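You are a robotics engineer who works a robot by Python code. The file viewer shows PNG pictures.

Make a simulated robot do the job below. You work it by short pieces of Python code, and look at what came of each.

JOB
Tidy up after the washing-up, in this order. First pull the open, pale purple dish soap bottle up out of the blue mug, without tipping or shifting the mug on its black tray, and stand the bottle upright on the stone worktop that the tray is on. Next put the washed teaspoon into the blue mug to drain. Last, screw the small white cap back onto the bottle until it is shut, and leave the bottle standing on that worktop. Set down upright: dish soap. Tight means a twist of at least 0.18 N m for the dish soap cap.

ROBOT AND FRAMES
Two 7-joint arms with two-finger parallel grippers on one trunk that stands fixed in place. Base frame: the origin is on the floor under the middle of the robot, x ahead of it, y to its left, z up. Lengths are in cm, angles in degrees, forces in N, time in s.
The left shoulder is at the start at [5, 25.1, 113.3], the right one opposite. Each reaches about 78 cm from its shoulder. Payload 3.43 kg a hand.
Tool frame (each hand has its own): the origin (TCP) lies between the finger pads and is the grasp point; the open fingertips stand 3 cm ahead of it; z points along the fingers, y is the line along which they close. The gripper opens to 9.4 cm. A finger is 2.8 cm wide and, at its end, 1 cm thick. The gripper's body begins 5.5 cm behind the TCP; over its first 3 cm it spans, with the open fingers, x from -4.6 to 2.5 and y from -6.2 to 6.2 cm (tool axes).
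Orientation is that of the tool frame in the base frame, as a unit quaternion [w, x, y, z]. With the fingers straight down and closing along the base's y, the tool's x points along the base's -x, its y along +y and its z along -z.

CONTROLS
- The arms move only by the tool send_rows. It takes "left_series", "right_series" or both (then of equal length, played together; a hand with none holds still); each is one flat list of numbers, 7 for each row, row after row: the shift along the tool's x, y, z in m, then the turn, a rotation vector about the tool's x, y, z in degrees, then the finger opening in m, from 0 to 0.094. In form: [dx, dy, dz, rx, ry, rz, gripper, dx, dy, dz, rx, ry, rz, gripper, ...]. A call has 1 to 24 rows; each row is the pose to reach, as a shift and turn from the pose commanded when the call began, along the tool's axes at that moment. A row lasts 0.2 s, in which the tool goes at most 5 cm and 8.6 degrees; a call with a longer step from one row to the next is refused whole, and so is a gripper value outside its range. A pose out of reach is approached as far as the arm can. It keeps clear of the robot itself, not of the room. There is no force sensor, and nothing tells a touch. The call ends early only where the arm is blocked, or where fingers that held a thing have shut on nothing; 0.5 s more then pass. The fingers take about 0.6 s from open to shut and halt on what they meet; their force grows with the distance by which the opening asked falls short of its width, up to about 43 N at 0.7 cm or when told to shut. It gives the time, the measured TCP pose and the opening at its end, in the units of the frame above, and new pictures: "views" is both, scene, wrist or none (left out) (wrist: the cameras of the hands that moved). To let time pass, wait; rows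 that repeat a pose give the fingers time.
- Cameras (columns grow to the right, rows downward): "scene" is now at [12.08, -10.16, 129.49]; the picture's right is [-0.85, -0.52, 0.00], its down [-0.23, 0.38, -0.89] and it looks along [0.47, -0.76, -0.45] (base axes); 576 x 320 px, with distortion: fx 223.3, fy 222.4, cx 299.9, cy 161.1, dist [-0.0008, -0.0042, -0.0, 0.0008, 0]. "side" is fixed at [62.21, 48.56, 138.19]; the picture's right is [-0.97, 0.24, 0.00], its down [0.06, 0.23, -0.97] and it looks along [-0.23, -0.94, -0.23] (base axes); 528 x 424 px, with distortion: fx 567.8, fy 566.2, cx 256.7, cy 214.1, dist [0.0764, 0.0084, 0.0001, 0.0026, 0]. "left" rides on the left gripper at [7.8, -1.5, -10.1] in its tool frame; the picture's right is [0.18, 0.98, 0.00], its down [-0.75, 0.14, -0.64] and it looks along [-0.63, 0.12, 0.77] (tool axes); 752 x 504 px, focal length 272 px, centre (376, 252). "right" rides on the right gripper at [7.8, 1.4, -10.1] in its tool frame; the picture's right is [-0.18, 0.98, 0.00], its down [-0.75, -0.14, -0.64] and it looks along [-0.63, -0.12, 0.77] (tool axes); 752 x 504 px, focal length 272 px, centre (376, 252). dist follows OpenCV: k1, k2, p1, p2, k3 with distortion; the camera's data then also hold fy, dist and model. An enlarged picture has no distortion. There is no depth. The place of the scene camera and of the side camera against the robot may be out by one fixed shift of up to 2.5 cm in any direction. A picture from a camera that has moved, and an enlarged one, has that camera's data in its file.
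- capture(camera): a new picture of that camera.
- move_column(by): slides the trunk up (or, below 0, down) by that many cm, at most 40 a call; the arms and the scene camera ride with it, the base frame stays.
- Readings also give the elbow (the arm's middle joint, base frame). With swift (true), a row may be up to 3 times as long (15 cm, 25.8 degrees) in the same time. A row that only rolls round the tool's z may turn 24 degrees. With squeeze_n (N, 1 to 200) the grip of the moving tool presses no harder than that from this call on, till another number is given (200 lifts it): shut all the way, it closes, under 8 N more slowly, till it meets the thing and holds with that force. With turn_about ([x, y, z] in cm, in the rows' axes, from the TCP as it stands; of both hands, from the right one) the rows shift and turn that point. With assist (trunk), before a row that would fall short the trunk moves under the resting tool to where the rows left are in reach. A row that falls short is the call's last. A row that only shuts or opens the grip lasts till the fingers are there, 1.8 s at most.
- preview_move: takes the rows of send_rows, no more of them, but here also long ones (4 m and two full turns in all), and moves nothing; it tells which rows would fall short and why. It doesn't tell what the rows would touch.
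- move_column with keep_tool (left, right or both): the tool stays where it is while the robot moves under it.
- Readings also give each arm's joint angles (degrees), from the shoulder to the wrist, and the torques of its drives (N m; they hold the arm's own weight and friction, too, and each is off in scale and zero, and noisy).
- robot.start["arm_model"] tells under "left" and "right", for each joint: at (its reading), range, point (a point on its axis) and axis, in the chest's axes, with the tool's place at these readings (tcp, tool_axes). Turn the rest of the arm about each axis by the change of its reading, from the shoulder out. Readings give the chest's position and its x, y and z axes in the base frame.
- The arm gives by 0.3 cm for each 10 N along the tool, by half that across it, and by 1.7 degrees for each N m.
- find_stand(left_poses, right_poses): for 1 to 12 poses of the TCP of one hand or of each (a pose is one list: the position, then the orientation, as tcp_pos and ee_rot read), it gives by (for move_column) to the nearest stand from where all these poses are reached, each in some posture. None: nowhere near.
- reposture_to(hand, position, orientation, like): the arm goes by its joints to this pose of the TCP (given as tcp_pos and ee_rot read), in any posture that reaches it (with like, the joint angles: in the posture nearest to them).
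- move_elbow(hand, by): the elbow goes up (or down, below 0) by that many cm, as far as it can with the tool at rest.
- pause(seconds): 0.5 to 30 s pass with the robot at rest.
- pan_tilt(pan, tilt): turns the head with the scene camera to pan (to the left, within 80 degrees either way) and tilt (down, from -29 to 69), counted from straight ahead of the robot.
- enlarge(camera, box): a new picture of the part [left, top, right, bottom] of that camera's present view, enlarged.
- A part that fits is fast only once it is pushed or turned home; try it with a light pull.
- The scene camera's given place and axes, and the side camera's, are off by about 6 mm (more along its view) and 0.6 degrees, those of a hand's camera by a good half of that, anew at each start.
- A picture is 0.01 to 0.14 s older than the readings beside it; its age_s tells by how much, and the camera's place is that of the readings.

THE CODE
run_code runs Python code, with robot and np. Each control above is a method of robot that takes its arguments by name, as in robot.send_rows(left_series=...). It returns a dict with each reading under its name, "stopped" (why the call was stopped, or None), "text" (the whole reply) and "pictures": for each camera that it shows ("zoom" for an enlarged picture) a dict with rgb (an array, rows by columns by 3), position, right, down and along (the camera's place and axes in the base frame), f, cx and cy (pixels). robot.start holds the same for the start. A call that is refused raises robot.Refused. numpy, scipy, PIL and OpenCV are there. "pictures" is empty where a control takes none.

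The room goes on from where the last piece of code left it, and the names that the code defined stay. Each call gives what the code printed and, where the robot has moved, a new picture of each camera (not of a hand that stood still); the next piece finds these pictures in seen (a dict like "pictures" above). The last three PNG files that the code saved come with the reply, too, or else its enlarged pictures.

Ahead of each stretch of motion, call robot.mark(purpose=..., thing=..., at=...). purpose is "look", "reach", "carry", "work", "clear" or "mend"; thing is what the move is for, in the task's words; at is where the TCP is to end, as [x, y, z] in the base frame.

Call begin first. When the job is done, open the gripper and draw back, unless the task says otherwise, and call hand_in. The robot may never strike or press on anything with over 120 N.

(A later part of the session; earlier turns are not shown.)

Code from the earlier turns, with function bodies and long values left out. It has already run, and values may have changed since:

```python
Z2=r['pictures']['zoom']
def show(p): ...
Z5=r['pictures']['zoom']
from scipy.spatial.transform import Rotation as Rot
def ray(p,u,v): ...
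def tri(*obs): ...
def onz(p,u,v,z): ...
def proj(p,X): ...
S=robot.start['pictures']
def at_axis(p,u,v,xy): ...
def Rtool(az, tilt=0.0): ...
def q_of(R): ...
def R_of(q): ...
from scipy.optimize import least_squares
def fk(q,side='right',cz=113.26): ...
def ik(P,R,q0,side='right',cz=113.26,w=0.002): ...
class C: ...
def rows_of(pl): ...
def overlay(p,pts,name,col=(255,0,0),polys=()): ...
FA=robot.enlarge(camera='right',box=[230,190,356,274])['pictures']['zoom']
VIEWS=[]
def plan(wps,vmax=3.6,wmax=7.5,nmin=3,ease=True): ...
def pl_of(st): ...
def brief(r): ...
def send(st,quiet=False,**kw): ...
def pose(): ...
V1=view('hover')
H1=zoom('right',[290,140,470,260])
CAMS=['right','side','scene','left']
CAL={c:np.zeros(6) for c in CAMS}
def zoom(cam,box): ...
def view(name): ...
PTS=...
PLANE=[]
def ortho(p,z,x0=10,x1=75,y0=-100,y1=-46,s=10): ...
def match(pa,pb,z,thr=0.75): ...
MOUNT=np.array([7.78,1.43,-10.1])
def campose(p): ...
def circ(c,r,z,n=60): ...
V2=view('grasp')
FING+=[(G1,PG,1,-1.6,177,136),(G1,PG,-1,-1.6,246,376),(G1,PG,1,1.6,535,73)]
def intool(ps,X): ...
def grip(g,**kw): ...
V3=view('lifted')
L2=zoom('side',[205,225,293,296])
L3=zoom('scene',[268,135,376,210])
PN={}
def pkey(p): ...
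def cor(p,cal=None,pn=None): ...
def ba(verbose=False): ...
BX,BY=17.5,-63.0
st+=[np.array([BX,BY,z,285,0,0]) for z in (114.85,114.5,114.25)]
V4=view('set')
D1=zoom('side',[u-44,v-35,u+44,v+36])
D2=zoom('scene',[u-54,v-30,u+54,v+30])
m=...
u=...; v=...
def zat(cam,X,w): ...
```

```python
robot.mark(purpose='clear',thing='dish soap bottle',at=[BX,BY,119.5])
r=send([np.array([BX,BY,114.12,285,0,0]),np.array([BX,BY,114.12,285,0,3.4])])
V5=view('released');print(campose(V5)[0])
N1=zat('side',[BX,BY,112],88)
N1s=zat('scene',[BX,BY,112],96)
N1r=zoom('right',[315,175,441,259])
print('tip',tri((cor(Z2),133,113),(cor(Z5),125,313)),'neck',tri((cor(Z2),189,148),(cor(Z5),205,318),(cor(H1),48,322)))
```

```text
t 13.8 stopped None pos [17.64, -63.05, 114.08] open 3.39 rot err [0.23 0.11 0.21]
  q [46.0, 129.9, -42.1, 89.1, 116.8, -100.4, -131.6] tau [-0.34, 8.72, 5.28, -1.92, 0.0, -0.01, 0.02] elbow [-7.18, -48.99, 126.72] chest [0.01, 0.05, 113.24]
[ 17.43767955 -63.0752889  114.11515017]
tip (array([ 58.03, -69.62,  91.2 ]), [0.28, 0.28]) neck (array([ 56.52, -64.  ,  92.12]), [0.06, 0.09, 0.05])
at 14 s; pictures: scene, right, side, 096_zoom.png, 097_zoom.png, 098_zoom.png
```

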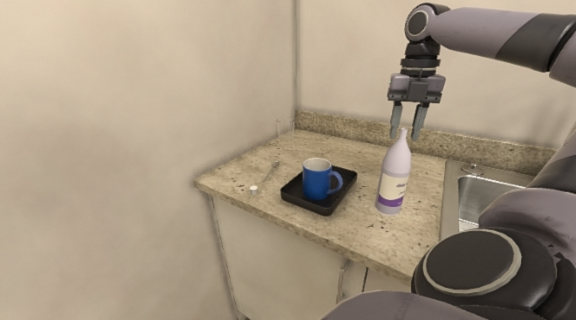

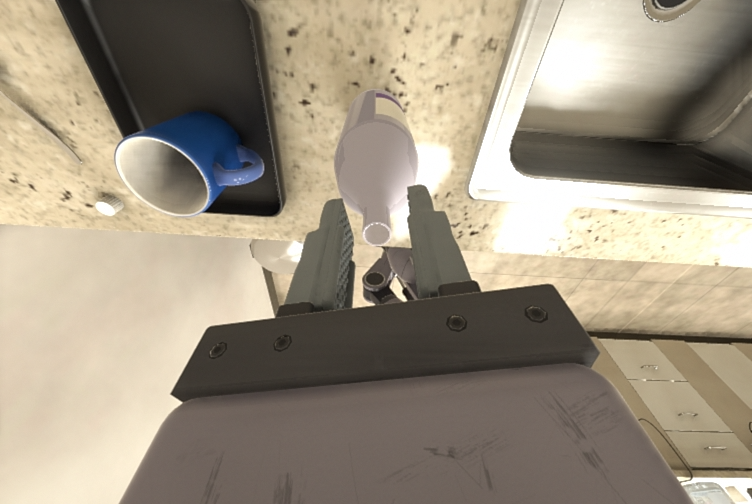

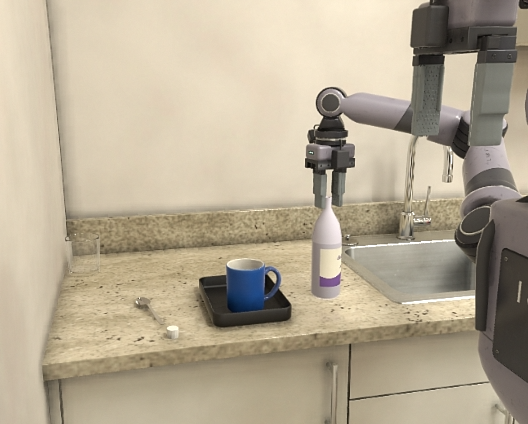

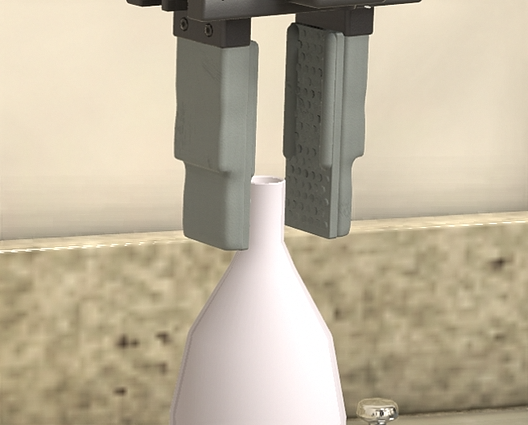

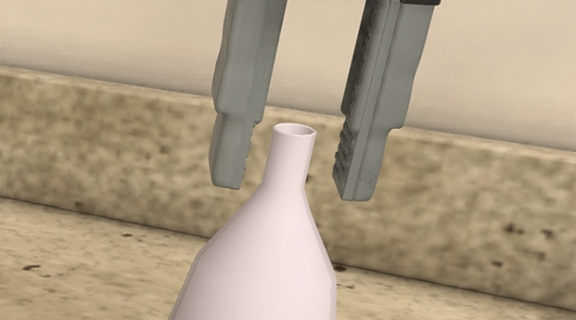

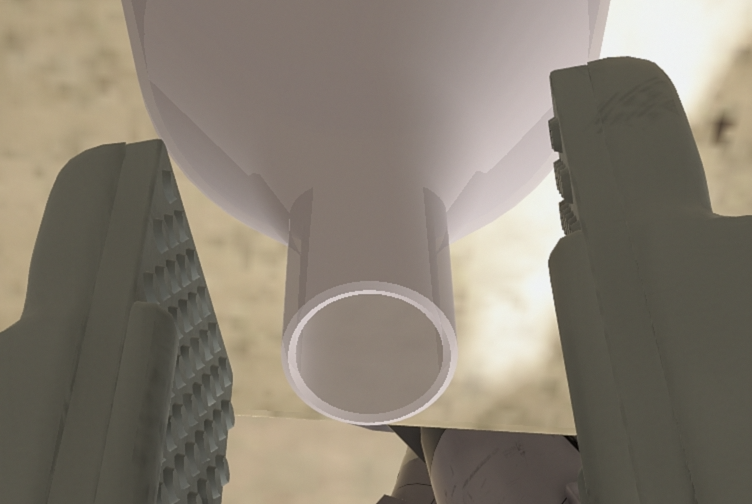

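```python
PTS['mouth2']=[(N1r,370,353),(N1,267.5,180),(N1s,294,129)]
print(tri(*[(cor(p),u,v) for p,u,v in PTS['mouth2']]))
SE=np.array([54.0,-55.12]);SAZ=285.7;sd=np.array([np.cos(np.radians(SAZ)),np.sin(np.radians(SAZ))])
GP=np.r_[SE+2.4*sd,94.37];zt_=Rtool(SAZ,20).apply([0,0,1]);HP=GP-4.5*zt_
print(GP,HP)
st=plan([[BX+.3,BY+.1,118.6,285,0,3.4],[28,-60,120,285,3,3.4],[48,-55.5,110,SAZ,15,3.4],[*HP,SAZ,20,3.4]],vmax=3.6)
print(len(st),robot.preview_move(right_series=rows_of(pl_of(st+[np.r_[GP,SAZ,20,3.4]])))['text'])
print(np.round(st,1))
robot.mark(purpose='reach',thing='teaspoon',at=[float(x) for x in GP])
r=send(st)
V6=view('spoonhover');print(campose(V6)[0])
K1=zoom('right',[240,90,510,270])
K2=zat('side',[55,-58,94],110)
K3=zat('scene',[55,-58,94],96)
```

```text
(array([ 17.47, -63.08, 113.15]), [0.1, 0.12, 0.03])
[ 54.64944107 -57.43046019  94.37      ] [ 54.23296246 -55.94879033  98.59861679]
17 every row is in reach
[[ 17.5 -63.  115.3 285.    0.    3.4]
 [ 17.6 -63.  117.6 285.    0.    3.4]
 [ 19.9 -62.3 119.4 285.    0.5   3.4]
 [ 23.2 -61.3 119.8 285.    1.4   3.4]
 [ 26.5 -60.4 120.  285.    2.5   3.4]
 [ 29.9 -59.5 119.9 285.    3.8   3.4]
 [ 33.1 -58.6 119.2 285.1   5.4   3.4]
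 [ 36.3 -57.8 118.  285.2   7.1   3.4]
 [ 39.3 -57.  116.5 285.4   9.    3.4]
 [ 42.2 -56.3 114.7 285.5  10.9   3.4]
 [ 44.9 -55.8 112.7 285.6  12.8   3.4]
 [ 47.5 -55.5 110.5 285.7  14.6   3.4]
 [ 49.8 -55.5 107.9 285.7  16.3   3.4]
 [ 51.6 -55.6 104.9 285.7  17.7   3.4]
 [ 53.  -55.7 101.8 285.7  18.9   3.4]
 [ 53.9 -55.8  99.7 285.7  19.6   3.4]
 [ 54.2 -55.9  98.6 285.7  20.    3.4]]
t 17.7 stopped None pos [54.33, -55.78, 98.49] open 3.39 rot err [ 0.23  0.09 -0.19]
  q [-57.3, 138.6, 21.6, 56.3, 117.2, -64.4, -106.5] tau [12.79, 5.78, 2.94, -3.87, -0.34, 0.1, 0.01] elbow [25.34, -44.23, 124.09] chest [0.01, 0.06, 113.3]
[ 54.36635312 -55.81818379  98.55244329]
at 18 s; pictures: scene, right, side, 103_zoom.png, 104_zoom.png, 105_zoom.png
```

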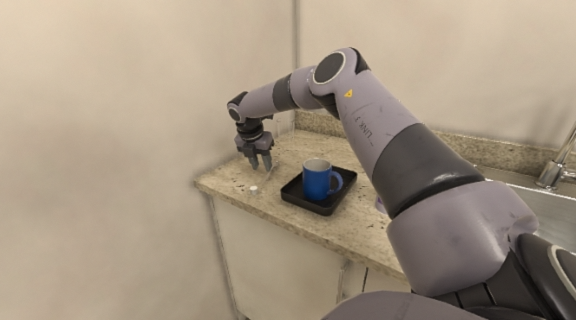

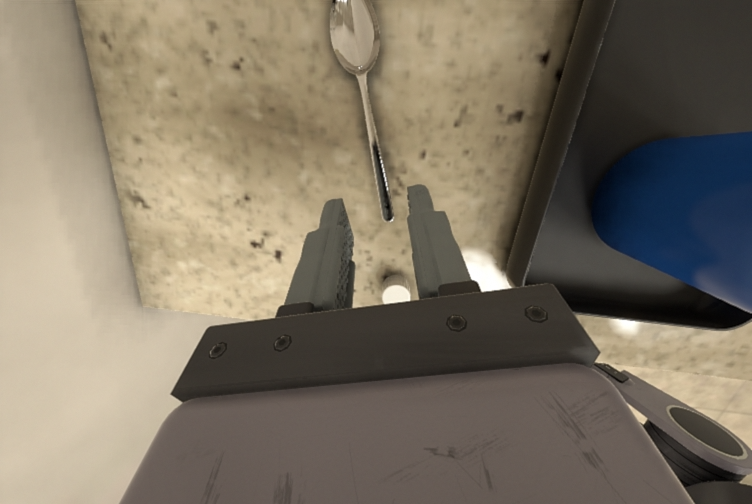

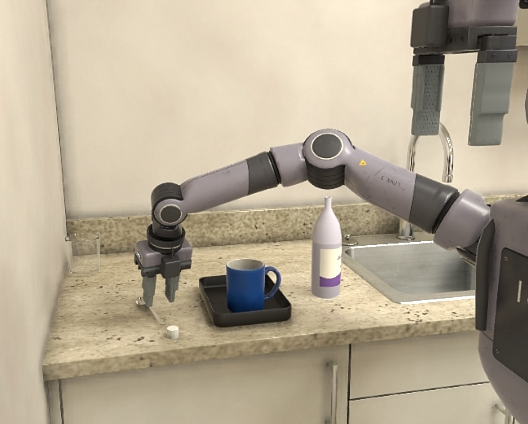

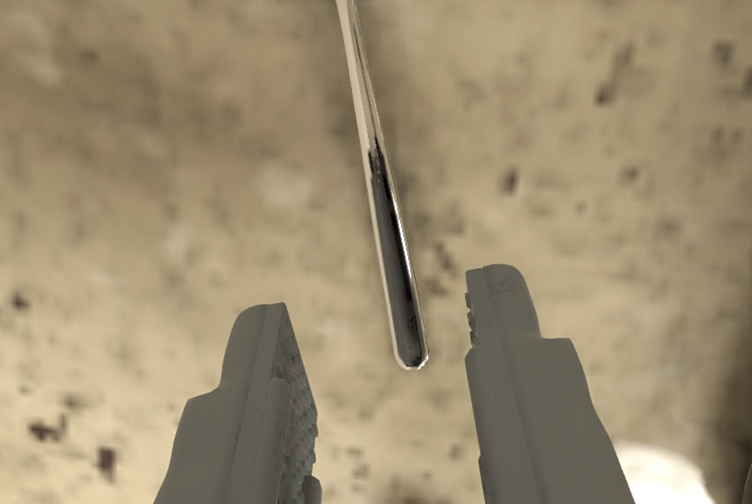

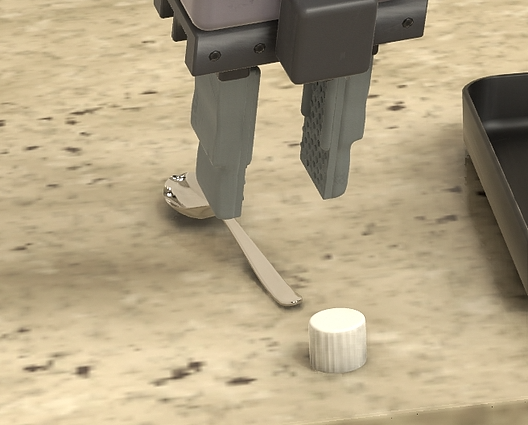

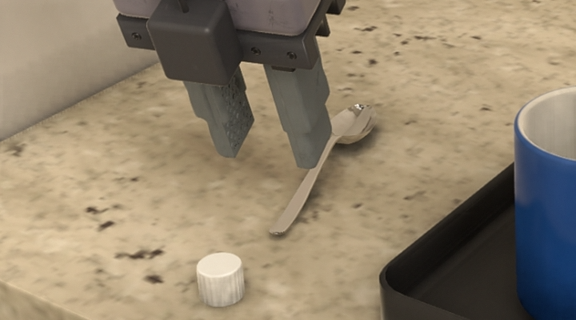

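```python
PK=campose(K1)
FING+=[(K2,PK,-1,-1.7,240,217),(K2,PK,-1,1.7,324,199),(K3,PK,-1,-1.7,234,158),(K3,PK,1,-1.7,254,124),(K3,PK,-1,1.7,298,167)]
PTS['send']=[(Z2,284,268),(FA,452,152),(Z5,369,297),(H1,286,335),(K1,414,370),(K2,294,302),(K3,276,234)]
PTS['cap']+=[(K2,337.5,320),(K3,219.5,264.5)]
PTS['neck']=[(Z2,189,148),(Z5,205,318),(H1,48,322),(V6,361.5,73)]
for a,b in((V1,V6),(V3,V6)):
    m=match(a,b,90.95,0.7)
    if len(m[1]): PLANE.append(m)
E=ba(True)
for u,v,z in((414,370,91.2),(395,350,91.25),(429,347,91.25),(380,255,91.5),(413,250,91.5),(345,0,92)): print(onz(cor(K1),u,v,z))
print(PN[pkey(K1)].round(2))
```

```text
matches 6 [ 1.1  -0.56] [0.65 0.34]
matches 9 [1.39 0.27] [0.44 0.16]
    right [0.01 0.01]    right [0.   0.03]    right [-0.01  0.  ]    right [-0.    0.01]    side [ 0.04 -0.12]    side [ 0.03 -0.1 ]    side [ 0.02 -0.08]    side [ 0.01 -0.  ]    side [0.02 0.03]    side [-0.12  0.06]    right [ 0.04 -0.01]    right [ 0.04 -0.05]    right [-0.06  0.  ]    side [ 0.1  -0.04]    side [ 0.   -0.07]    side [-0.06 -0.08]    scene [-0.04 -0.05]    right [ 0. -0.]    right [ 0.   -0.04]    right [-0.01  0.  ]    side [ 0.05 -0.04]    side [-0.13  0.03]    scene [0.13 0.03]    scene [ 0.08 -0.11]    scene [-0.05  0.01]
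 mouth [ 36.72 -58.9  114.26]
    side [-0.01  0.03]    scene [0.01 0.02]    right [-0.12 -0.01]    right [ 0.01 -0.  ]    side [0.01 0.01]    scene [-0.    0.02]    right [-0.    0.02]
 cap [ 52.72 -49.91  92.74]
    side [0.01 0.01]    scene [ 0.08 -0.04]    right [-0.09 -0.03]    left [0.06 0.06]    right [ 0.01 -0.01]    right [-0.    0.04]    side [-0.01  0.  ]    scene [0.01 0.01]
 send [ 53.97 -55.26  91.24]
    side [ 0.01 -0.01]    right [-0.18 -0.14]    left [-0.01 -0.03]    right [-0.06  0.07]    right [-0.03  0.02]    side [0.02 0.03]    scene [-0.14  0.  ]
 mouth2 [ 17.52 -63.08 113.12]
    right [0. 0.]    side [-0.02  0.01]    scene [ 0. -0.]
 neck [ 56.53 -64.12  92.18]
    side [-0.02  0.  ]    left [-0.02 -0.01]    right [-0.03  0.  ]    right [0.03 0.2 ]
plane [-0.001 -0.003] [0.011 0.04 ]
plane [-0.004 -0.005] [0.026 0.027]
plane [ 0.003 -0.004] [0.037 0.024]
plane [0.001 0.005] [0.007 0.005]
plane [ 0.001 -0.001] [0.01  0.014]
plane [-0.002  0.002] [0.011 0.003]
plane [-0.006 -0.006] [0.029 0.01 ]
 {'right': [-0.21, -0.07, -0.01, 0.45, 0.27, 0.31], 'side': [1.19, 0.11, 0.04, 0.03, -0.03, 0.07], 'scene': [-0.27, 0.54, 0.27, 0.09, 0.02, 0.05], 'left': [0.22, 0.15, 0.12, -0.28, 0.26, -0.01]} [ 1.33  2.99 90.85] cost 77.6
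{'mouth': [36.72, -58.9, 114.26], 'cap': [52.72, -49.91, 92.74], 'send': [53.97, -55.26, 91.24], 'mouth2': [17.52, -63.08, 113.12], 'neck': [56.53, -64.12, 92.18], 'zt': 90.85}
[ 53.94 -55.28  91.2 ]
[ 54.5  -55.77  91.25]
[ 53.63 -55.94  91.25]
[ 55.12 -58.15  91.5 ]
[ 54.32 -58.35  91.5 ]
[ 56.39 -63.48  92.  ]
[ 0.05  0.01 -0.07 -0.01 -0.06  0.09]
at 18 s; pictures: none, as the robot has not moved
```

```python
GP=np.array([54.45,-57.6,94.36])
st=plan([[*GP,SAZ,20,2.4]],vmax=1.5)
r=send(st)
r=grip(0,squeeze_n=22)
V7=view('spoongrip');print(campose(V7)[0])
K4=zoom('right',[285,140,465,260])
K5=zat('side',[55,-58,92.5],88)
K6=zat('scene',[55,-58,92.5],96)
```

```text
t 19.3 stopped None pos [54.66, -57.65, 94.49] open 2.39 rot err [-0.06 -0.13 -0.31]
  q [-65.0, 137.9, 23.6, 51.0, 118.0, -60.9, -109.1] tau [13.37, 4.44, 2.39, -3.43, -0.42, 0.18, 0.08] elbow [26.16, -44.53, 121.48] chest [0.01, 0.05, 113.3]
t 21.3 stopped None pos [54.66, -57.65, 94.48] open 0.76 rot err [-0.06 -0.13 -0.31]
  q [-65.0, 137.9, 23.6, 51.0, 117.9, -60.9, -109.1] tau [12.99, 4.55, 2.56, -3.76, -0.34, 0.1, 0.05] elbow [26.16, -44.53, 121.48] chest [0.01, 0.05, 113.3]
[ 54.53256407 -57.64475463  94.35689283]
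at 21 s; pictures: scene, right, side, 110_zoom.png, 111_zoom.png, 112_zoom.png
```

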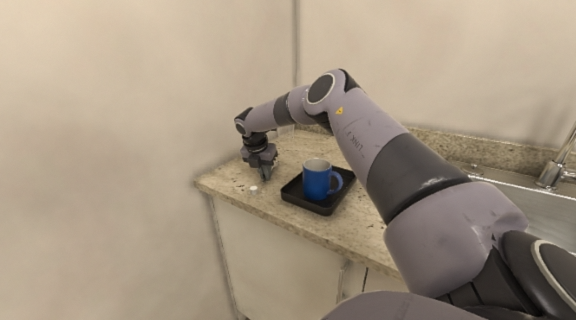

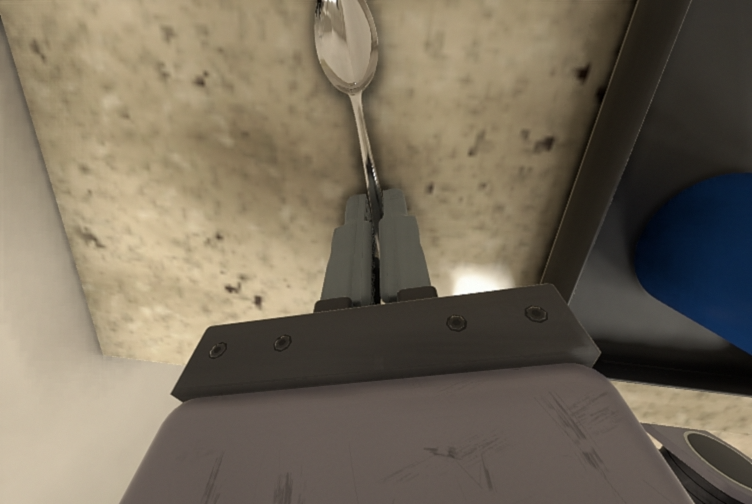

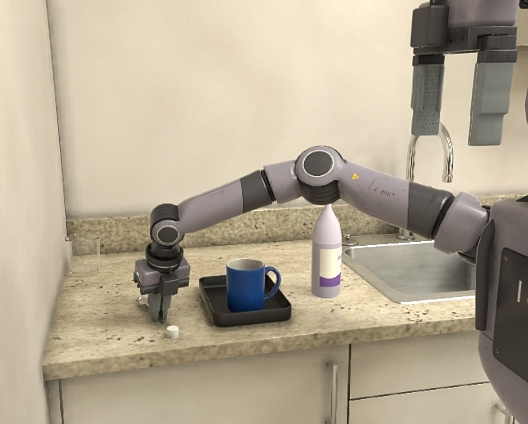

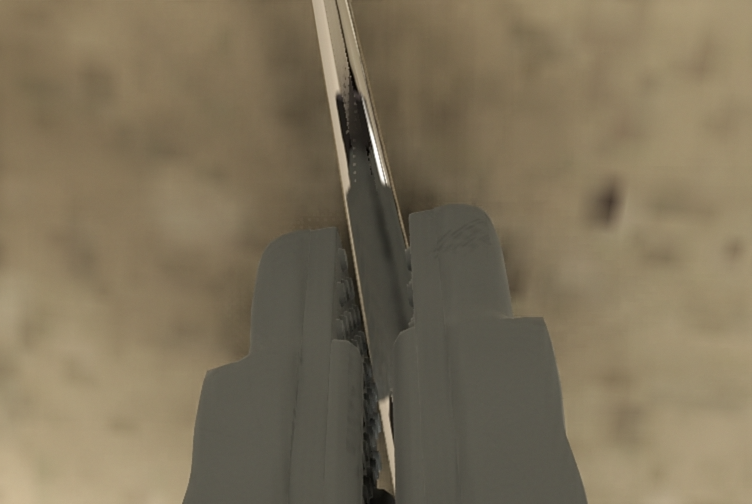

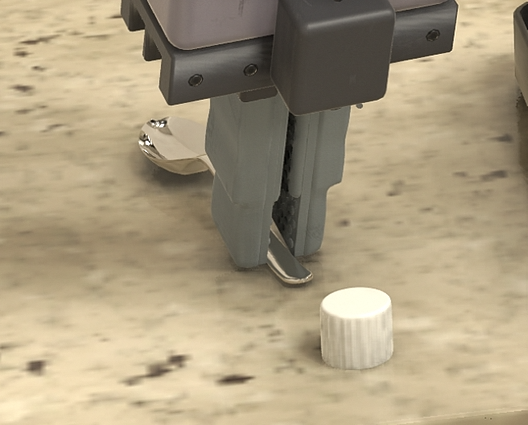

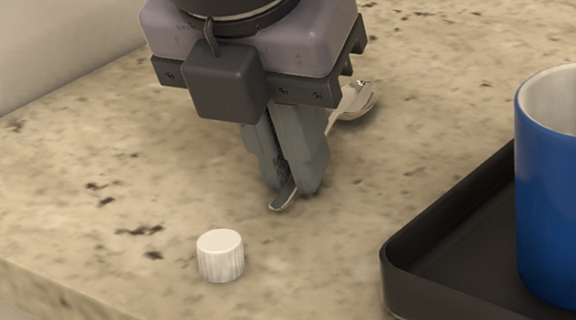

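```python
PS=campose(V7)
TIP=intool(PS,[57.8,-68.9,91.75]);NECK=intool(PS,[56.45,-64.12,92.18]);END=intool(PS,[53.95,-55.28,91.22]);BOWLB=intool(PS,[57.1,-66.5,90.95])
print(TIP,NECK,END,BOWLB)
MUG=np.array([36.68,-58.9])
def seg_d(a,b):
    T=np.linspace(0,1,30)[:,None];X=a+(b-a)*T;zz=np.clip(X[:,2],91,113.2)
    return np.min(np.linalg.norm(X-np.c_[np.full(30,17.5),np.full(30,-63.08),zz],axis=1))
def sim(st,pr=False):
    q=np.array(C.last['right_joint angles']);mn=np.full(3,99.)
    for s in st:
        R=Rtool(s[3],s[4]);q,e=ik(s[:3],R,q);P,_,pts,_=fk(q);cam=s[:3]+R.apply(MOUNT)
        d=np.array([seg_d(pts[3],pts[5]),seg_d(pts[5],P),seg_d(cam,cam)]);mn=np.minimum(mn,d)
        if pr: print(np.round(s,1),np.round(q),round(e,2),'elb',pts[3].round(),'tip',(s[:3]+R.apply(TIP)).round(1),'cam',cam.round(),d.round())
    return mn.round(1),q.round()
def over_mug(az,tilt,ztip,off=0.0):
    R=Rtool(az,tilt);a=np.array([np.cos(np.radians(az)),np.sin(np.radians(az))])
    return np.r_[np.r_[MUG+off*a,ztip]-R.apply(TIP),az,tilt,0]
for az in (165,150,135):
    top=over_mug(az,-52,103.5,0.6);bot=over_mug(az,-52,92.4,1.8)
    st=plan([[54.2,-57,99,SAZ,19,0],[49,-57,111,235,-10,0],top,bot])
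    print(az,len(st),top.round(1),bot.round(1),sim(st),robot.preview_move(right_series=rows_of(pl_of(st[1::2]+[bot])))['text'])
top=over_mug(150,-52,103.5,0.6)
st=plan([[54.2,-57,99,SAZ,19,0],[49,-57,111,235,-10,0],top,over_mug(150,-52,92.4,1.8)]);sim(st,True)
```

```text
[10.13 -0.06  6.44] [ 5.61 -0.07  4.35] [-3.36 -0.08  2.12] [ 7.51 -0.04  6.34]
165 26 [ 37.2 -59.  115.4 165.  -52.    0. ] [ 36.1 -58.7 104.3 165.  -52.    0. ] (array([ 9.6,  9.7, 11.2]), array([ 42., 126., -60., 117.,  86., -18.,  28.])) every row is in reach
150 28 [ 37.2 -59.1 115.4 150.  -52.    0. ] [ 36.2 -58.5 104.3 150.  -52.    0. ] (array([12.8, 13.4, 14.5]), array([ 44., 123., -57., 122.,  57., -35.,  66.])) every row is in reach
135 30 [ 37.1 -59.3 115.4 135.  -52.    0. ] [ 36.3 -58.4 104.3 135.  -52.    0. ] (array([14.9, 16.5, 15.7]), array([ 31., 121., -45., 124.,  50., -51.,  88.])) every row is in reach
[ 54.4 -57.4  95.5 285.7  19.9   0. ] [ -63.  138.   23.   52.  118.  -62. -109.] 0.0 elb [ 26. -45. 122.] tip [ 57.6 -68.7  92.9] cam [ 54. -62. 108.] [22. 37. 37.]
[ 54.3 -57.1  97.8 285.7  19.4   0. ] [ -60.  138.   23.   53.  118.  -65. -109.] 0.0 elb [ 25. -45. 123.] tip [ 57.5 -68.3  95.1] cam [ 54. -61. 110.] [22. 37. 37.]
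[ 53.9 -57.  101.3 284.2  17.3   0. ] [ -57.  138.   24.   50.  120.  -71. -111.] 0.0 elb [ 25. -44. 124.] tip [ 56.7 -68.2  98.1] cam [ 54. -62. 113.] [23. 37. 36.]
[ 53.2 -57.  104.  278.2  13.3   0. ] [ -56.  139.   25.   44.  124.  -78. -111.] 0.0 elb [ 25. -44. 124.] tip [ 54.8 -68.2 100. ] cam [ 52. -62. 116.] [23. 36. 35.]
[ 52.6 -57.  105.7 271.9   9.7   0. ] [ -57.  139.   27.   39.  127.  -84. -109.] 0.0 elb [ 25. -44. 124.] tip [ 53.  -68.1 101. ] cam [ 51. -63. 117.] [24. 36. 34.]
[ 52.  -57.  107.  265.5   6.2   0. ] [ -58.  139.   28.   34.  130.  -89. -106.] 0.0 elb [ 26. -44. 124.] tip [ 51.2 -67.7 101.7] cam [ 50. -64. 118.] [24. 35. 33.]
[ 51.4 -57.  108.1 259.1   2.7   0. ] [ -58.  139.   28.   30.  132.  -93. -102.] 0.0 elb [ 26. -44. 124.] tip [ 49.5 -67.2 102.1] cam [ 49. -64. 119.] [24. 34. 32.]
[ 50.8 -57.  109.  252.6  -0.7   0. ] [-58. 139.  29.  28. 134. -95. -97.] 0.0 elb [ 25. -44. 124.] tip [ 47.8 -66.6 102.4] cam [ 47. -64. 119.] [23. 34. 30.]
[ 50.2 -57.  109.8 246.2  -4.1   0. ] [-56. 137.  29.  29. 136. -96. -91.] 0.0 elb [ 25. -45. 124.] tip [ 46.3 -65.8 102.7] cam [ 45. -64. 119.] [23. 33. 29.]
[ 49.5 -57.  110.5 239.7  -7.5   0. ] [-52. 134.  29.  32. 137. -95. -84.] 0.0 elb [ 23. -46. 125.] tip [ 44.9 -65.  102.8] cam [ 44. -64. 120.] [22. 32. 27.]
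[ 48.8 -57.  111.1 233.3 -10.9   0. ] [-48. 131.  28.  37. 138. -93. -77.] 0.0 elb [ 21. -47. 126.] tip [ 43.6 -64.  102.9] cam [ 42. -64. 120.] [21. 31. 25.]
[ 48.1 -57.  111.7 226.9 -14.3   0. ] [-42. 128.  27.  43. 137. -91. -69.] 0.0 elb [ 19. -48. 126.] tip [ 42.5 -63.1 102.9] cam [ 40. -63. 120.] [20. 30. 24.]
[ 47.3 -57.1 112.1 220.4 -17.6   0. ] [-36. 124.  25.  50. 136. -87. -61.] 0.0 elb [ 17. -49. 126.] tip [ 41.5 -62.2 102.9] cam [ 38. -63. 119.] [19. 29. 22.]
[ 46.5 -57.3 112.5 213.9 -20.9   0. ] [-30. 121.  23.  56. 134. -84. -52.] 0.0 elb [ 14. -50. 126.] tip [ 40.6 -61.3 102.9] cam [ 37. -62. 119.] [18. 28. 20.]
[ 45.7 -57.4 112.9 207.4 -24.1   0. ] [-22. 117.  20.  62. 131. -80. -44.] 0.0 elb [ 12. -51. 126.] tip [ 39.9 -60.5 102.9] cam [ 35. -61. 119.] [17. 26. 19.]
[ 45.  -57.5 113.3 200.8 -27.4   0. ] [-14. 113.  17.  69. 126. -77. -35.] 0.0 elb [ 10. -52. 125.] tip [ 39.3 -59.7 102.9] cam [ 34. -60. 119.] [16. 25. 17.]
[ 44.1 -57.7 113.6 194.3 -30.6   0. ] [ -4. 109.  12.  75. 120. -74. -25.] 0.0 elb [  8. -53. 123.] tip [ 38.9 -59.1 102.9] cam [ 32. -59. 118.] [15. 24. 16.]
[ 43.3 -57.9 113.9 187.8 -33.8   0. ] [  9. 106.   4.  81. 113. -73. -16.] 0.0 elb [  6. -54. 122.] tip [ 38.5 -58.6 102.9] cam [ 31. -58. 118.] [14. 22. 15.]
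[ 42.5 -58.1 114.2 181.2 -37.    0. ] [ 22. 107. -10.  87. 110. -67.  -7.] 0.0 elb [  4. -54. 122.] tip [ 38.3 -58.2 103. ] cam [ 30. -57. 118.] [14. 21. 15.]
[ 41.6 -58.3 114.5 174.7 -40.2   0. ] [ 30. 112. -20.  93. 109. -60.   1.] 0.0 elb [  1. -53. 123.] tip [ 38. -58. 103.] cam [ 29. -56. 117.] [15. 20. 15.]
[ 40.7 -58.5 114.8 168.1 -43.3   0. ] [ 34. 116. -26.  98. 106. -54.  10.] 0.0 elb [ -0. -52. 124.] tip [ 37.8 -58.  103.1] cam [ 29. -55. 117.] [16. 19. 15.]
[ 39.7 -58.7 115.  161.6 -46.5   0. ] [ 36. 121. -30. 104. 101. -48.  21.] 0.0 elb [ -2. -51. 126.] tip [ 37.5 -58.  103.2] cam [ 28. -53. 116.] [17. 19. 15.]
[ 38.6 -58.9 115.3 155.  -49.6   0. ] [ 36. 125. -33. 109.  93. -44.  34.] 0.0 elb [ -3. -50. 127.] tip [ 37.1 -58.3 103.4] cam [ 28. -52. 116.] [18. 18. 15.]
[ 36.9 -59.1 114.8 150.  -52.    0. ] [ 39. 129. -38. 114.  86. -42.  45.] 0.0 elb [ -5. -49. 128.] tip [ 35.9 -58.6 102.8] cam [ 27. -51. 115.] [18. 17. 15.]
[ 36.6 -58.9 111.3 150.  -52.    0. ] [ 40. 128. -44. 118.  77. -38.  52.] 0.0 elb [ -5. -49. 127.] tip [ 35.5 -58.4  99.4] cam [ 26. -51. 111.] [16. 15. 15.]
[ 36.3 -58.7 107.8 150.  -52.    0. ] [ 42. 126. -50. 120.  67. -36.  59.] 0.0 elb [ -5. -50. 126.] tip [ 35.3 -58.2  95.9] cam [ 26. -51. 108.] [14. 14. 15.]
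[ 36.2 -58.6 105.5 150.  -52.    0. ] [ 43. 124. -54. 122.  60. -36.  64.] 0.0 elb [ -5. -51. 125.] tip [ 35.2 -58.1  93.6] cam [ 26. -51. 106.] [13. 13. 15.]
[ 36.2 -58.5 104.3 150.  -52.    0. ] [ 44. 123. -57. 122.  57. -35.  66.] 0.0 elb [ -4. -51. 125.] tip [ 35.1 -58.   92.4] cam [ 26. -51. 104.] [13. 13. 15.]
at 21 s; pictures: scene, side
```

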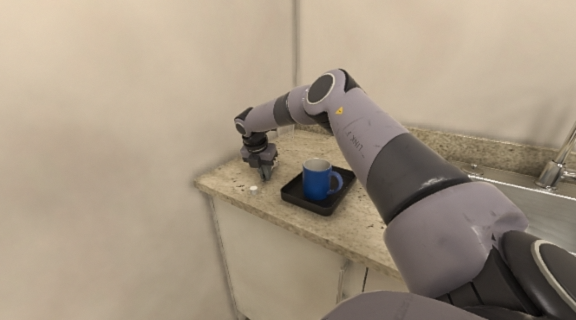

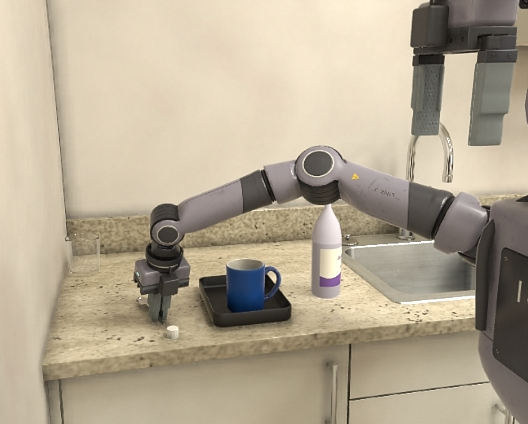

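```python
top=over_mug(150,-52,104,0.6)
st=plan([[54,-56.6,99,SAZ,19,0],[48.5,-55,112,228,-11,0]])
print(len(st),sim(st),robot.preview_move(right_series=rows_of(pl_of(st)))['text'])
robot.mark(purpose='carry',thing='teaspoon into the blue mug',at=[36.2,-58.5,104.3])
r=send(st)
V8=view('spoonup');P8=campose(V8)
K7=zat('side',[46,-58,107],130)
pts=[P8[0]+P8[1].apply(x) for x in (TIP,NECK,END,BOWLB)]
overlay(cor(K7),pts,'a.png');overlay(cor(V8),pts,'b.png')
```

```text
13 (array([21.3, 31.4, 24.7]), array([-41., 131.,  24.,  47., 137., -90., -66.])) every row is in reach
t 24.4 stopped None pos [48.62, -55.09, 111.98] open 0.8 rot err [-0.05 -0.2  -0.13]
  q [-40.4, 131.5, 22.2, 47.0, 139.6, -89.3, -66.9] tau [9.9, 9.27, 3.67, -3.35, 0.17, 0.05, -0.01] elbow [19.37, -47.09, 127.6] chest [0.01, 0.04, 113.22]
at 24 s; pictures: scene, right, side, a.png, b.png
```

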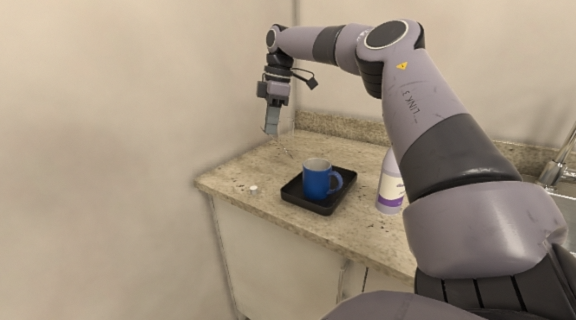

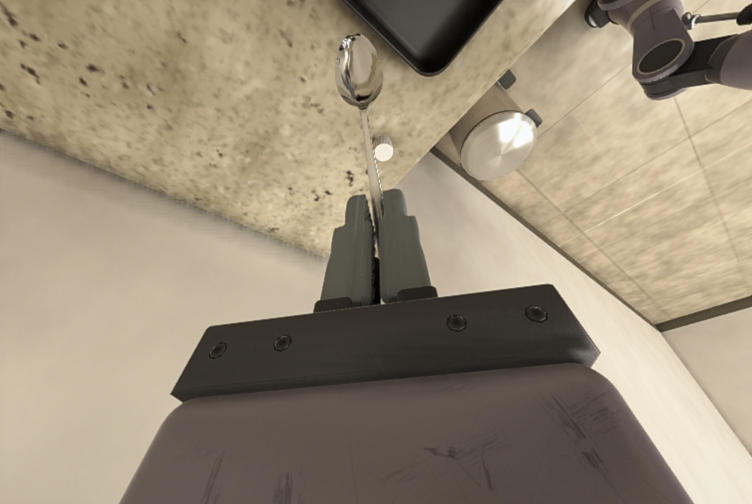

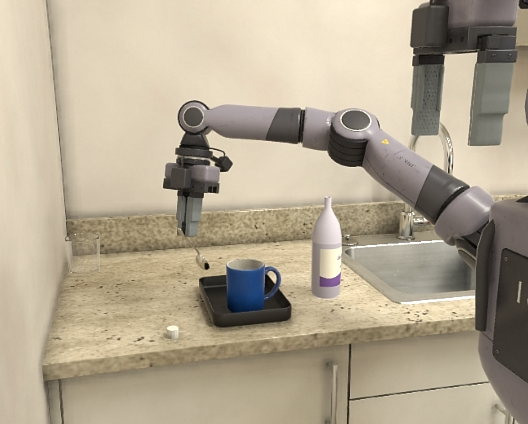

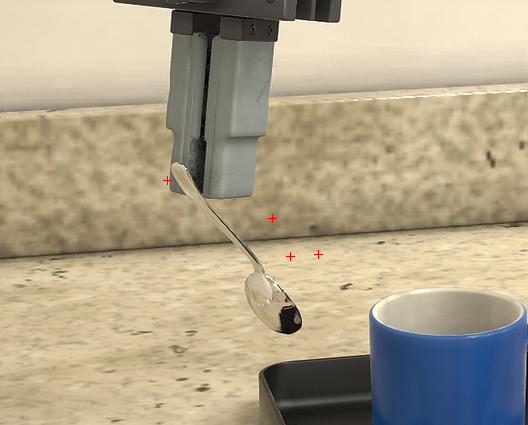

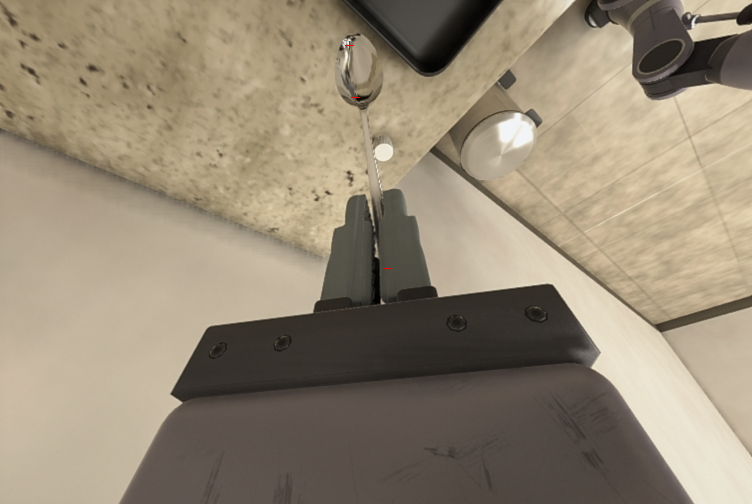

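```python
def on_toolplane(p,u,v,y=0.0):
    ps=campose(p);o,d=ray(cor(p,None,{}),u,v);o=ps[1].inv().apply(o-ps[0]);d=ps[1].inv().apply(d);return (o+d*(y-o[1])/d[1]).round(2)
t,e=tri((cor(K7),297,333),(cor(V8),353,33));print(t,e,intool(P8,t))
n,e=tri((cor(K7),261,271),(cor(V8),363,107));print(n,e,intool(P8,n))
K8=zat('scene',[46,-58,106],150)
K9=zat('side',[48.6,-55,108.5],88)
K10=zoom('right',[250,20,510,260])
```

```text
[ 44.57 -59.13 100.38] [0.19, 0.19] [ 8.01  0.2  10.18]
[ 46.41 -57.29 104.3 ] [0.07, 0.07] [4.69 0.06 6.85]
at 24 s; pictures: 123_zoom.png, 124_zoom.png, 125_zoom.png
```

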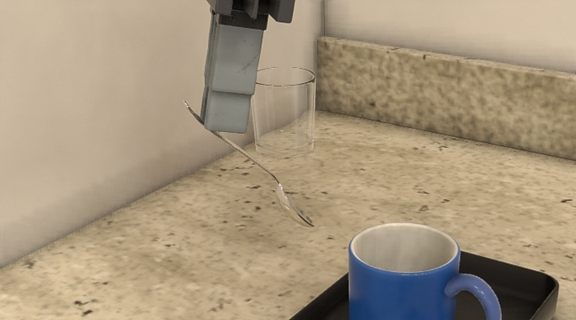

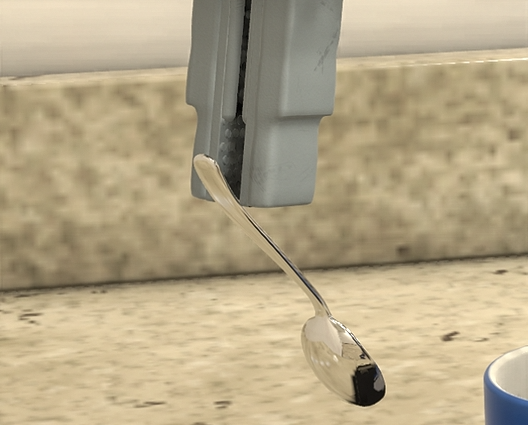

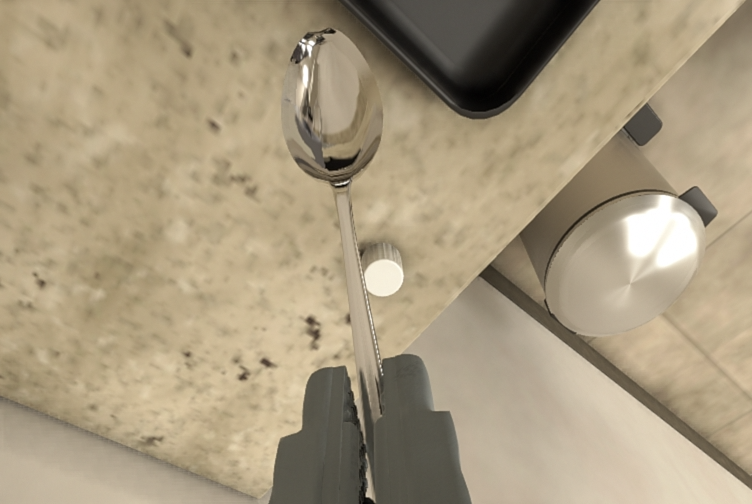

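```python
TIP=np.array([8.0,0.1,10.2]);NECK=np.array([4.69,0.05,6.85])
top=over_mug(160,-37,103.6,0.6);bot=over_mug(160,-37,92.4,1.8)
st=plan([[45,-55.8,116.2,205,-21,0],top],vmax=2.2,wmax=7)
print(top.round(1),bot.round(1),len(st));sim(st+[(top+bot)/2,bot],True)
pv=robot.preview_move(right_series=rows_of(pl_of(st+[bot])))['text'];print(pv)
if 'every row' in pv:
    r=send(st)
    V9=view('overmug');P9=campose(V9)
    K7=zat('side',[37,-59,107],150);K8=zat('scene',[37,-59,107],170)
    pts=[P9[0]+P9[1].apply(x) for x in (TIP,NECK)]
    overlay(cor(K7),pts,'a.png');overlay(cor(K8),pts,'b.png')
```

```text
[ 36.3 -58.9 116.6 160.  -37.    0. ] [ 35.2 -58.5 105.4 160.  -37.    0. ] 13
[ 48.2 -55.  112.5 226.  -11.9   0. ] [-38. 131.  22.  48. 139. -89. -65.] 0.0 elb [ 19. -47. 128.] tip [ 44.2 -59.1 100.9] cam [ 40. -61. 121.] [21. 31. 24.]
[ 47.6 -55.2 113.5 222.  -13.8   0. ] [-35. 130.  21.  50. 139. -88. -60.] 0.0 elb [ 18. -48. 128.] tip [ 43.6 -58.7 101.7] cam [ 39. -61. 121.] [21. 31. 23.]
[ 46.7 -55.4 114.9 215.9 -16.4   0. ] [-29. 128.  19.  54. 138. -87. -53.] 0.0 elb [ 16. -48. 129.] tip [ 42.8 -58.1 102.8] cam [ 38. -60. 122.] [21. 30. 22.]
[ 45.8 -55.6 115.9 209.8 -19.    0. ] [-23. 126.  16.  59. 137. -85. -46.] 0.0 elb [ 14. -49. 129.] tip [ 42.1 -57.6 103.6] cam [ 36. -60. 123.] [21. 29. 21.]
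[ 44.8 -55.9 116.2 203.7 -21.5   0. ] [-16. 123.  13.  64. 135. -81. -39.] 0.0 elb [ 11. -50. 129.] tip [ 41.3 -57.3 103.8] cam [ 34. -59. 123.] [20. 27. 20.]
[ 43.7 -56.2 116.3 197.5 -23.9   0. ] [ -8. 121.   8.  70. 132. -78. -31.] 0.0 elb [  9. -50. 128.] tip [ 40.7 -57.  103.7] cam [ 33. -58. 122.] [20. 26. 18.]
[ 42.6 -56.5 116.4 191.3 -26.3   0. ] [  0. 119.   2.  76. 128. -75. -23.] 0.0 elb [  7. -51. 128.] tip [ 40.  -56.9 103.7] cam [ 31. -57. 122.] [19. 25. 17.]
[ 41.4 -56.9 116.5 185.1 -28.6   0. ] [  9. 119.  -5.  81. 126. -71. -16.] 0.0 elb [  5. -51. 128.] tip [ 39.3 -57.  103.7] cam [ 30. -57. 122.] [19. 23. 16.]
[ 40.2 -57.3 116.5 178.9 -30.8   0. ] [ 16. 121. -12.  86. 123. -67.  -9.] 0.0 elb [  3. -51. 128.] tip [ 38.6 -57.2 103.6] cam [ 28. -56. 121.] [19. 22. 15.]
[ 39.  -57.8 116.5 172.6 -32.9   0. ] [ 22. 123. -19.  91. 122. -63.  -2.] 0.0 elb [  1. -50. 129.] tip [ 37.8 -57.6 103.6] cam [ 27. -55. 121.] [20. 21. 15.]
[ 37.7 -58.3 116.6 166.3 -35.    0. ] [ 26. 127. -24.  96. 120. -58.   5.] 0.0 elb [ -1. -49. 129.] tip [ 37.  -58.1 103.6] cam [ 26. -54. 120.] [20. 19. 14.]
[ 36.8 -58.7 116.6 162.1 -36.3   0. ] [ 28. 129. -27.  99. 119. -56.  10.] 0.0 elb [ -2. -49. 130.] tip [ 36.4 -58.5 103.6] cam [ 26. -54. 120.] [21. 19. 14.]
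[ 36.3 -58.9 116.6 160.  -37.    0. ] [ 29. 130. -29. 100. 118. -54.  12.] 0.0 elb [ -2. -48. 130.] tip [ 36.1 -58.7 103.6] cam [ 25. -53. 120.] [21. 18. 14.]
[ 35.8 -58.7 111.  160.  -37.    0. ] [ 31. 130. -38. 107. 113. -45.  16.] 0.0 elb [ -3. -49. 130.] tip [ 35.6 -58.5  98. ] cam [ 25. -53. 114.] [17. 15. 12.]
[ 35.2 -58.5 105.4 160.  -37.    0. ] [ 29. 129. -46. 112. 106. -35.  20.] 0.0 elb [ -2. -49. 129.] tip [ 35.  -58.3  92.4] cam [ 24. -53. 109.] [13. 13. 12.]
every row is in reach
t 27.3 stopped None pos [36.33, -59.06, 116.69] open 0.8 rot err [-0.04 -0.05  0.31]
  q [32.6, 126.2, -27.4, 99.7, 112.7, -58.5, 14.7] tau [1.85, 9.86, 5.92, -2.64, -0.19, 0.56, 0.03] elbow [-2.63, -49.68, 128.53] chest [-0.01, 0.05, 113.29]
at 27 s; pictures: scene, right, side, a.png, b.png
```

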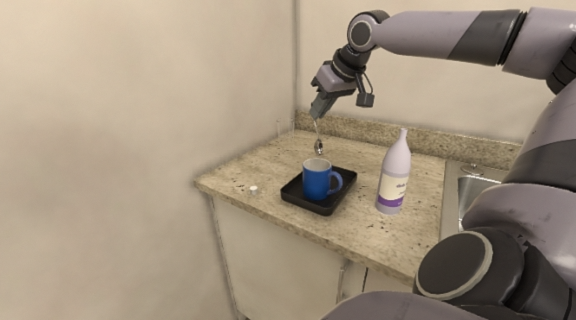

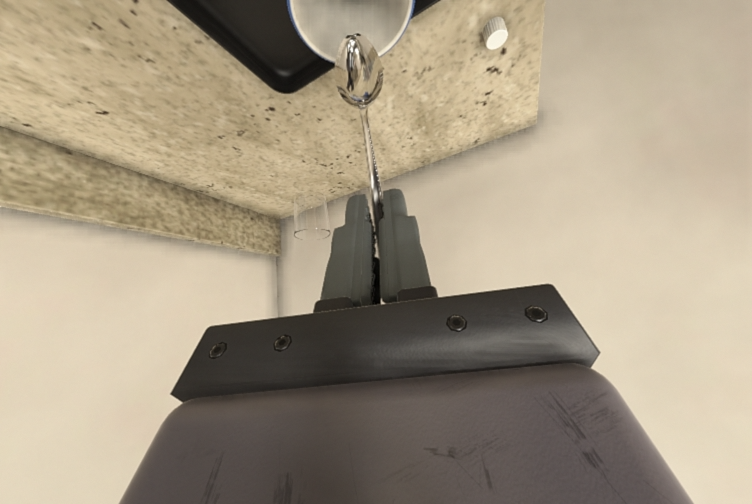

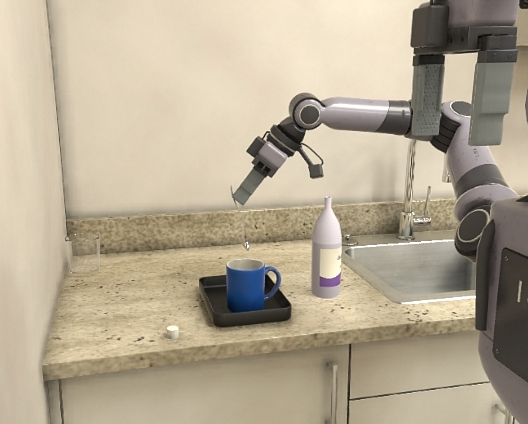

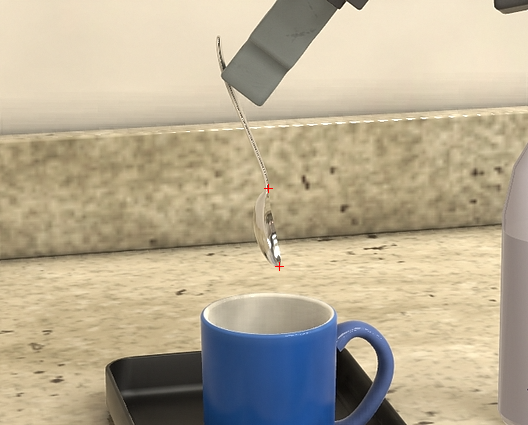

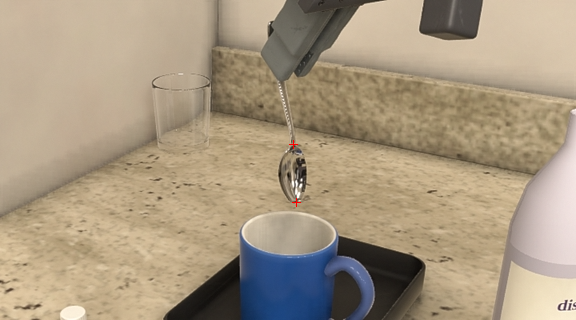

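```python
bot=over_mug(160,-37,92.2,0.6)
st=plan([bot],vmax=2.0)
print(sim(st))
r=send(st)
robot.mark(purpose='clear',thing='teaspoon',at=[36.5,-56.5,112])
r=grip(2.6)
K7=zat('side',[37,-59,100],120);K8=zat('scene',[37,-59,100],130)
```

```text
(array([12.6, 13.2, 12.5]), array([ 33., 124., -45., 110., 101., -40.,  23.]))
t 29.3 stopped None pos [36.44, -58.82, 105.01] open 0.8 rot err [-0.22 -0.01  0.11]
  q [33.1, 123.3, -44.9, 109.8, 100.3, -40.0, 23.1] tau [2.1, 10.58, 5.81, -2.06, -0.14, 0.51, 0.05] elbow [-2.19, -50.82, 126.94] chest [0.01, 0.04, 113.26]
t 30.1 stopped None pos [36.44, -58.89, 105.2] open 2.57 rot err [-0.22 -0.01  0.11]
  q [33.2, 123.4, -44.8, 109.7, 100.4, -40.2, 23.0] tau [2.72, 10.31, 5.61, -2.26, -0.18, 0.52, 0.05] elbow [-2.02, -50.66, 126.41] chest [0.01, 0.05, 113.26]
at 30 s; pictures: scene, right, side, 134_zoom.png, 135_zoom.png
```

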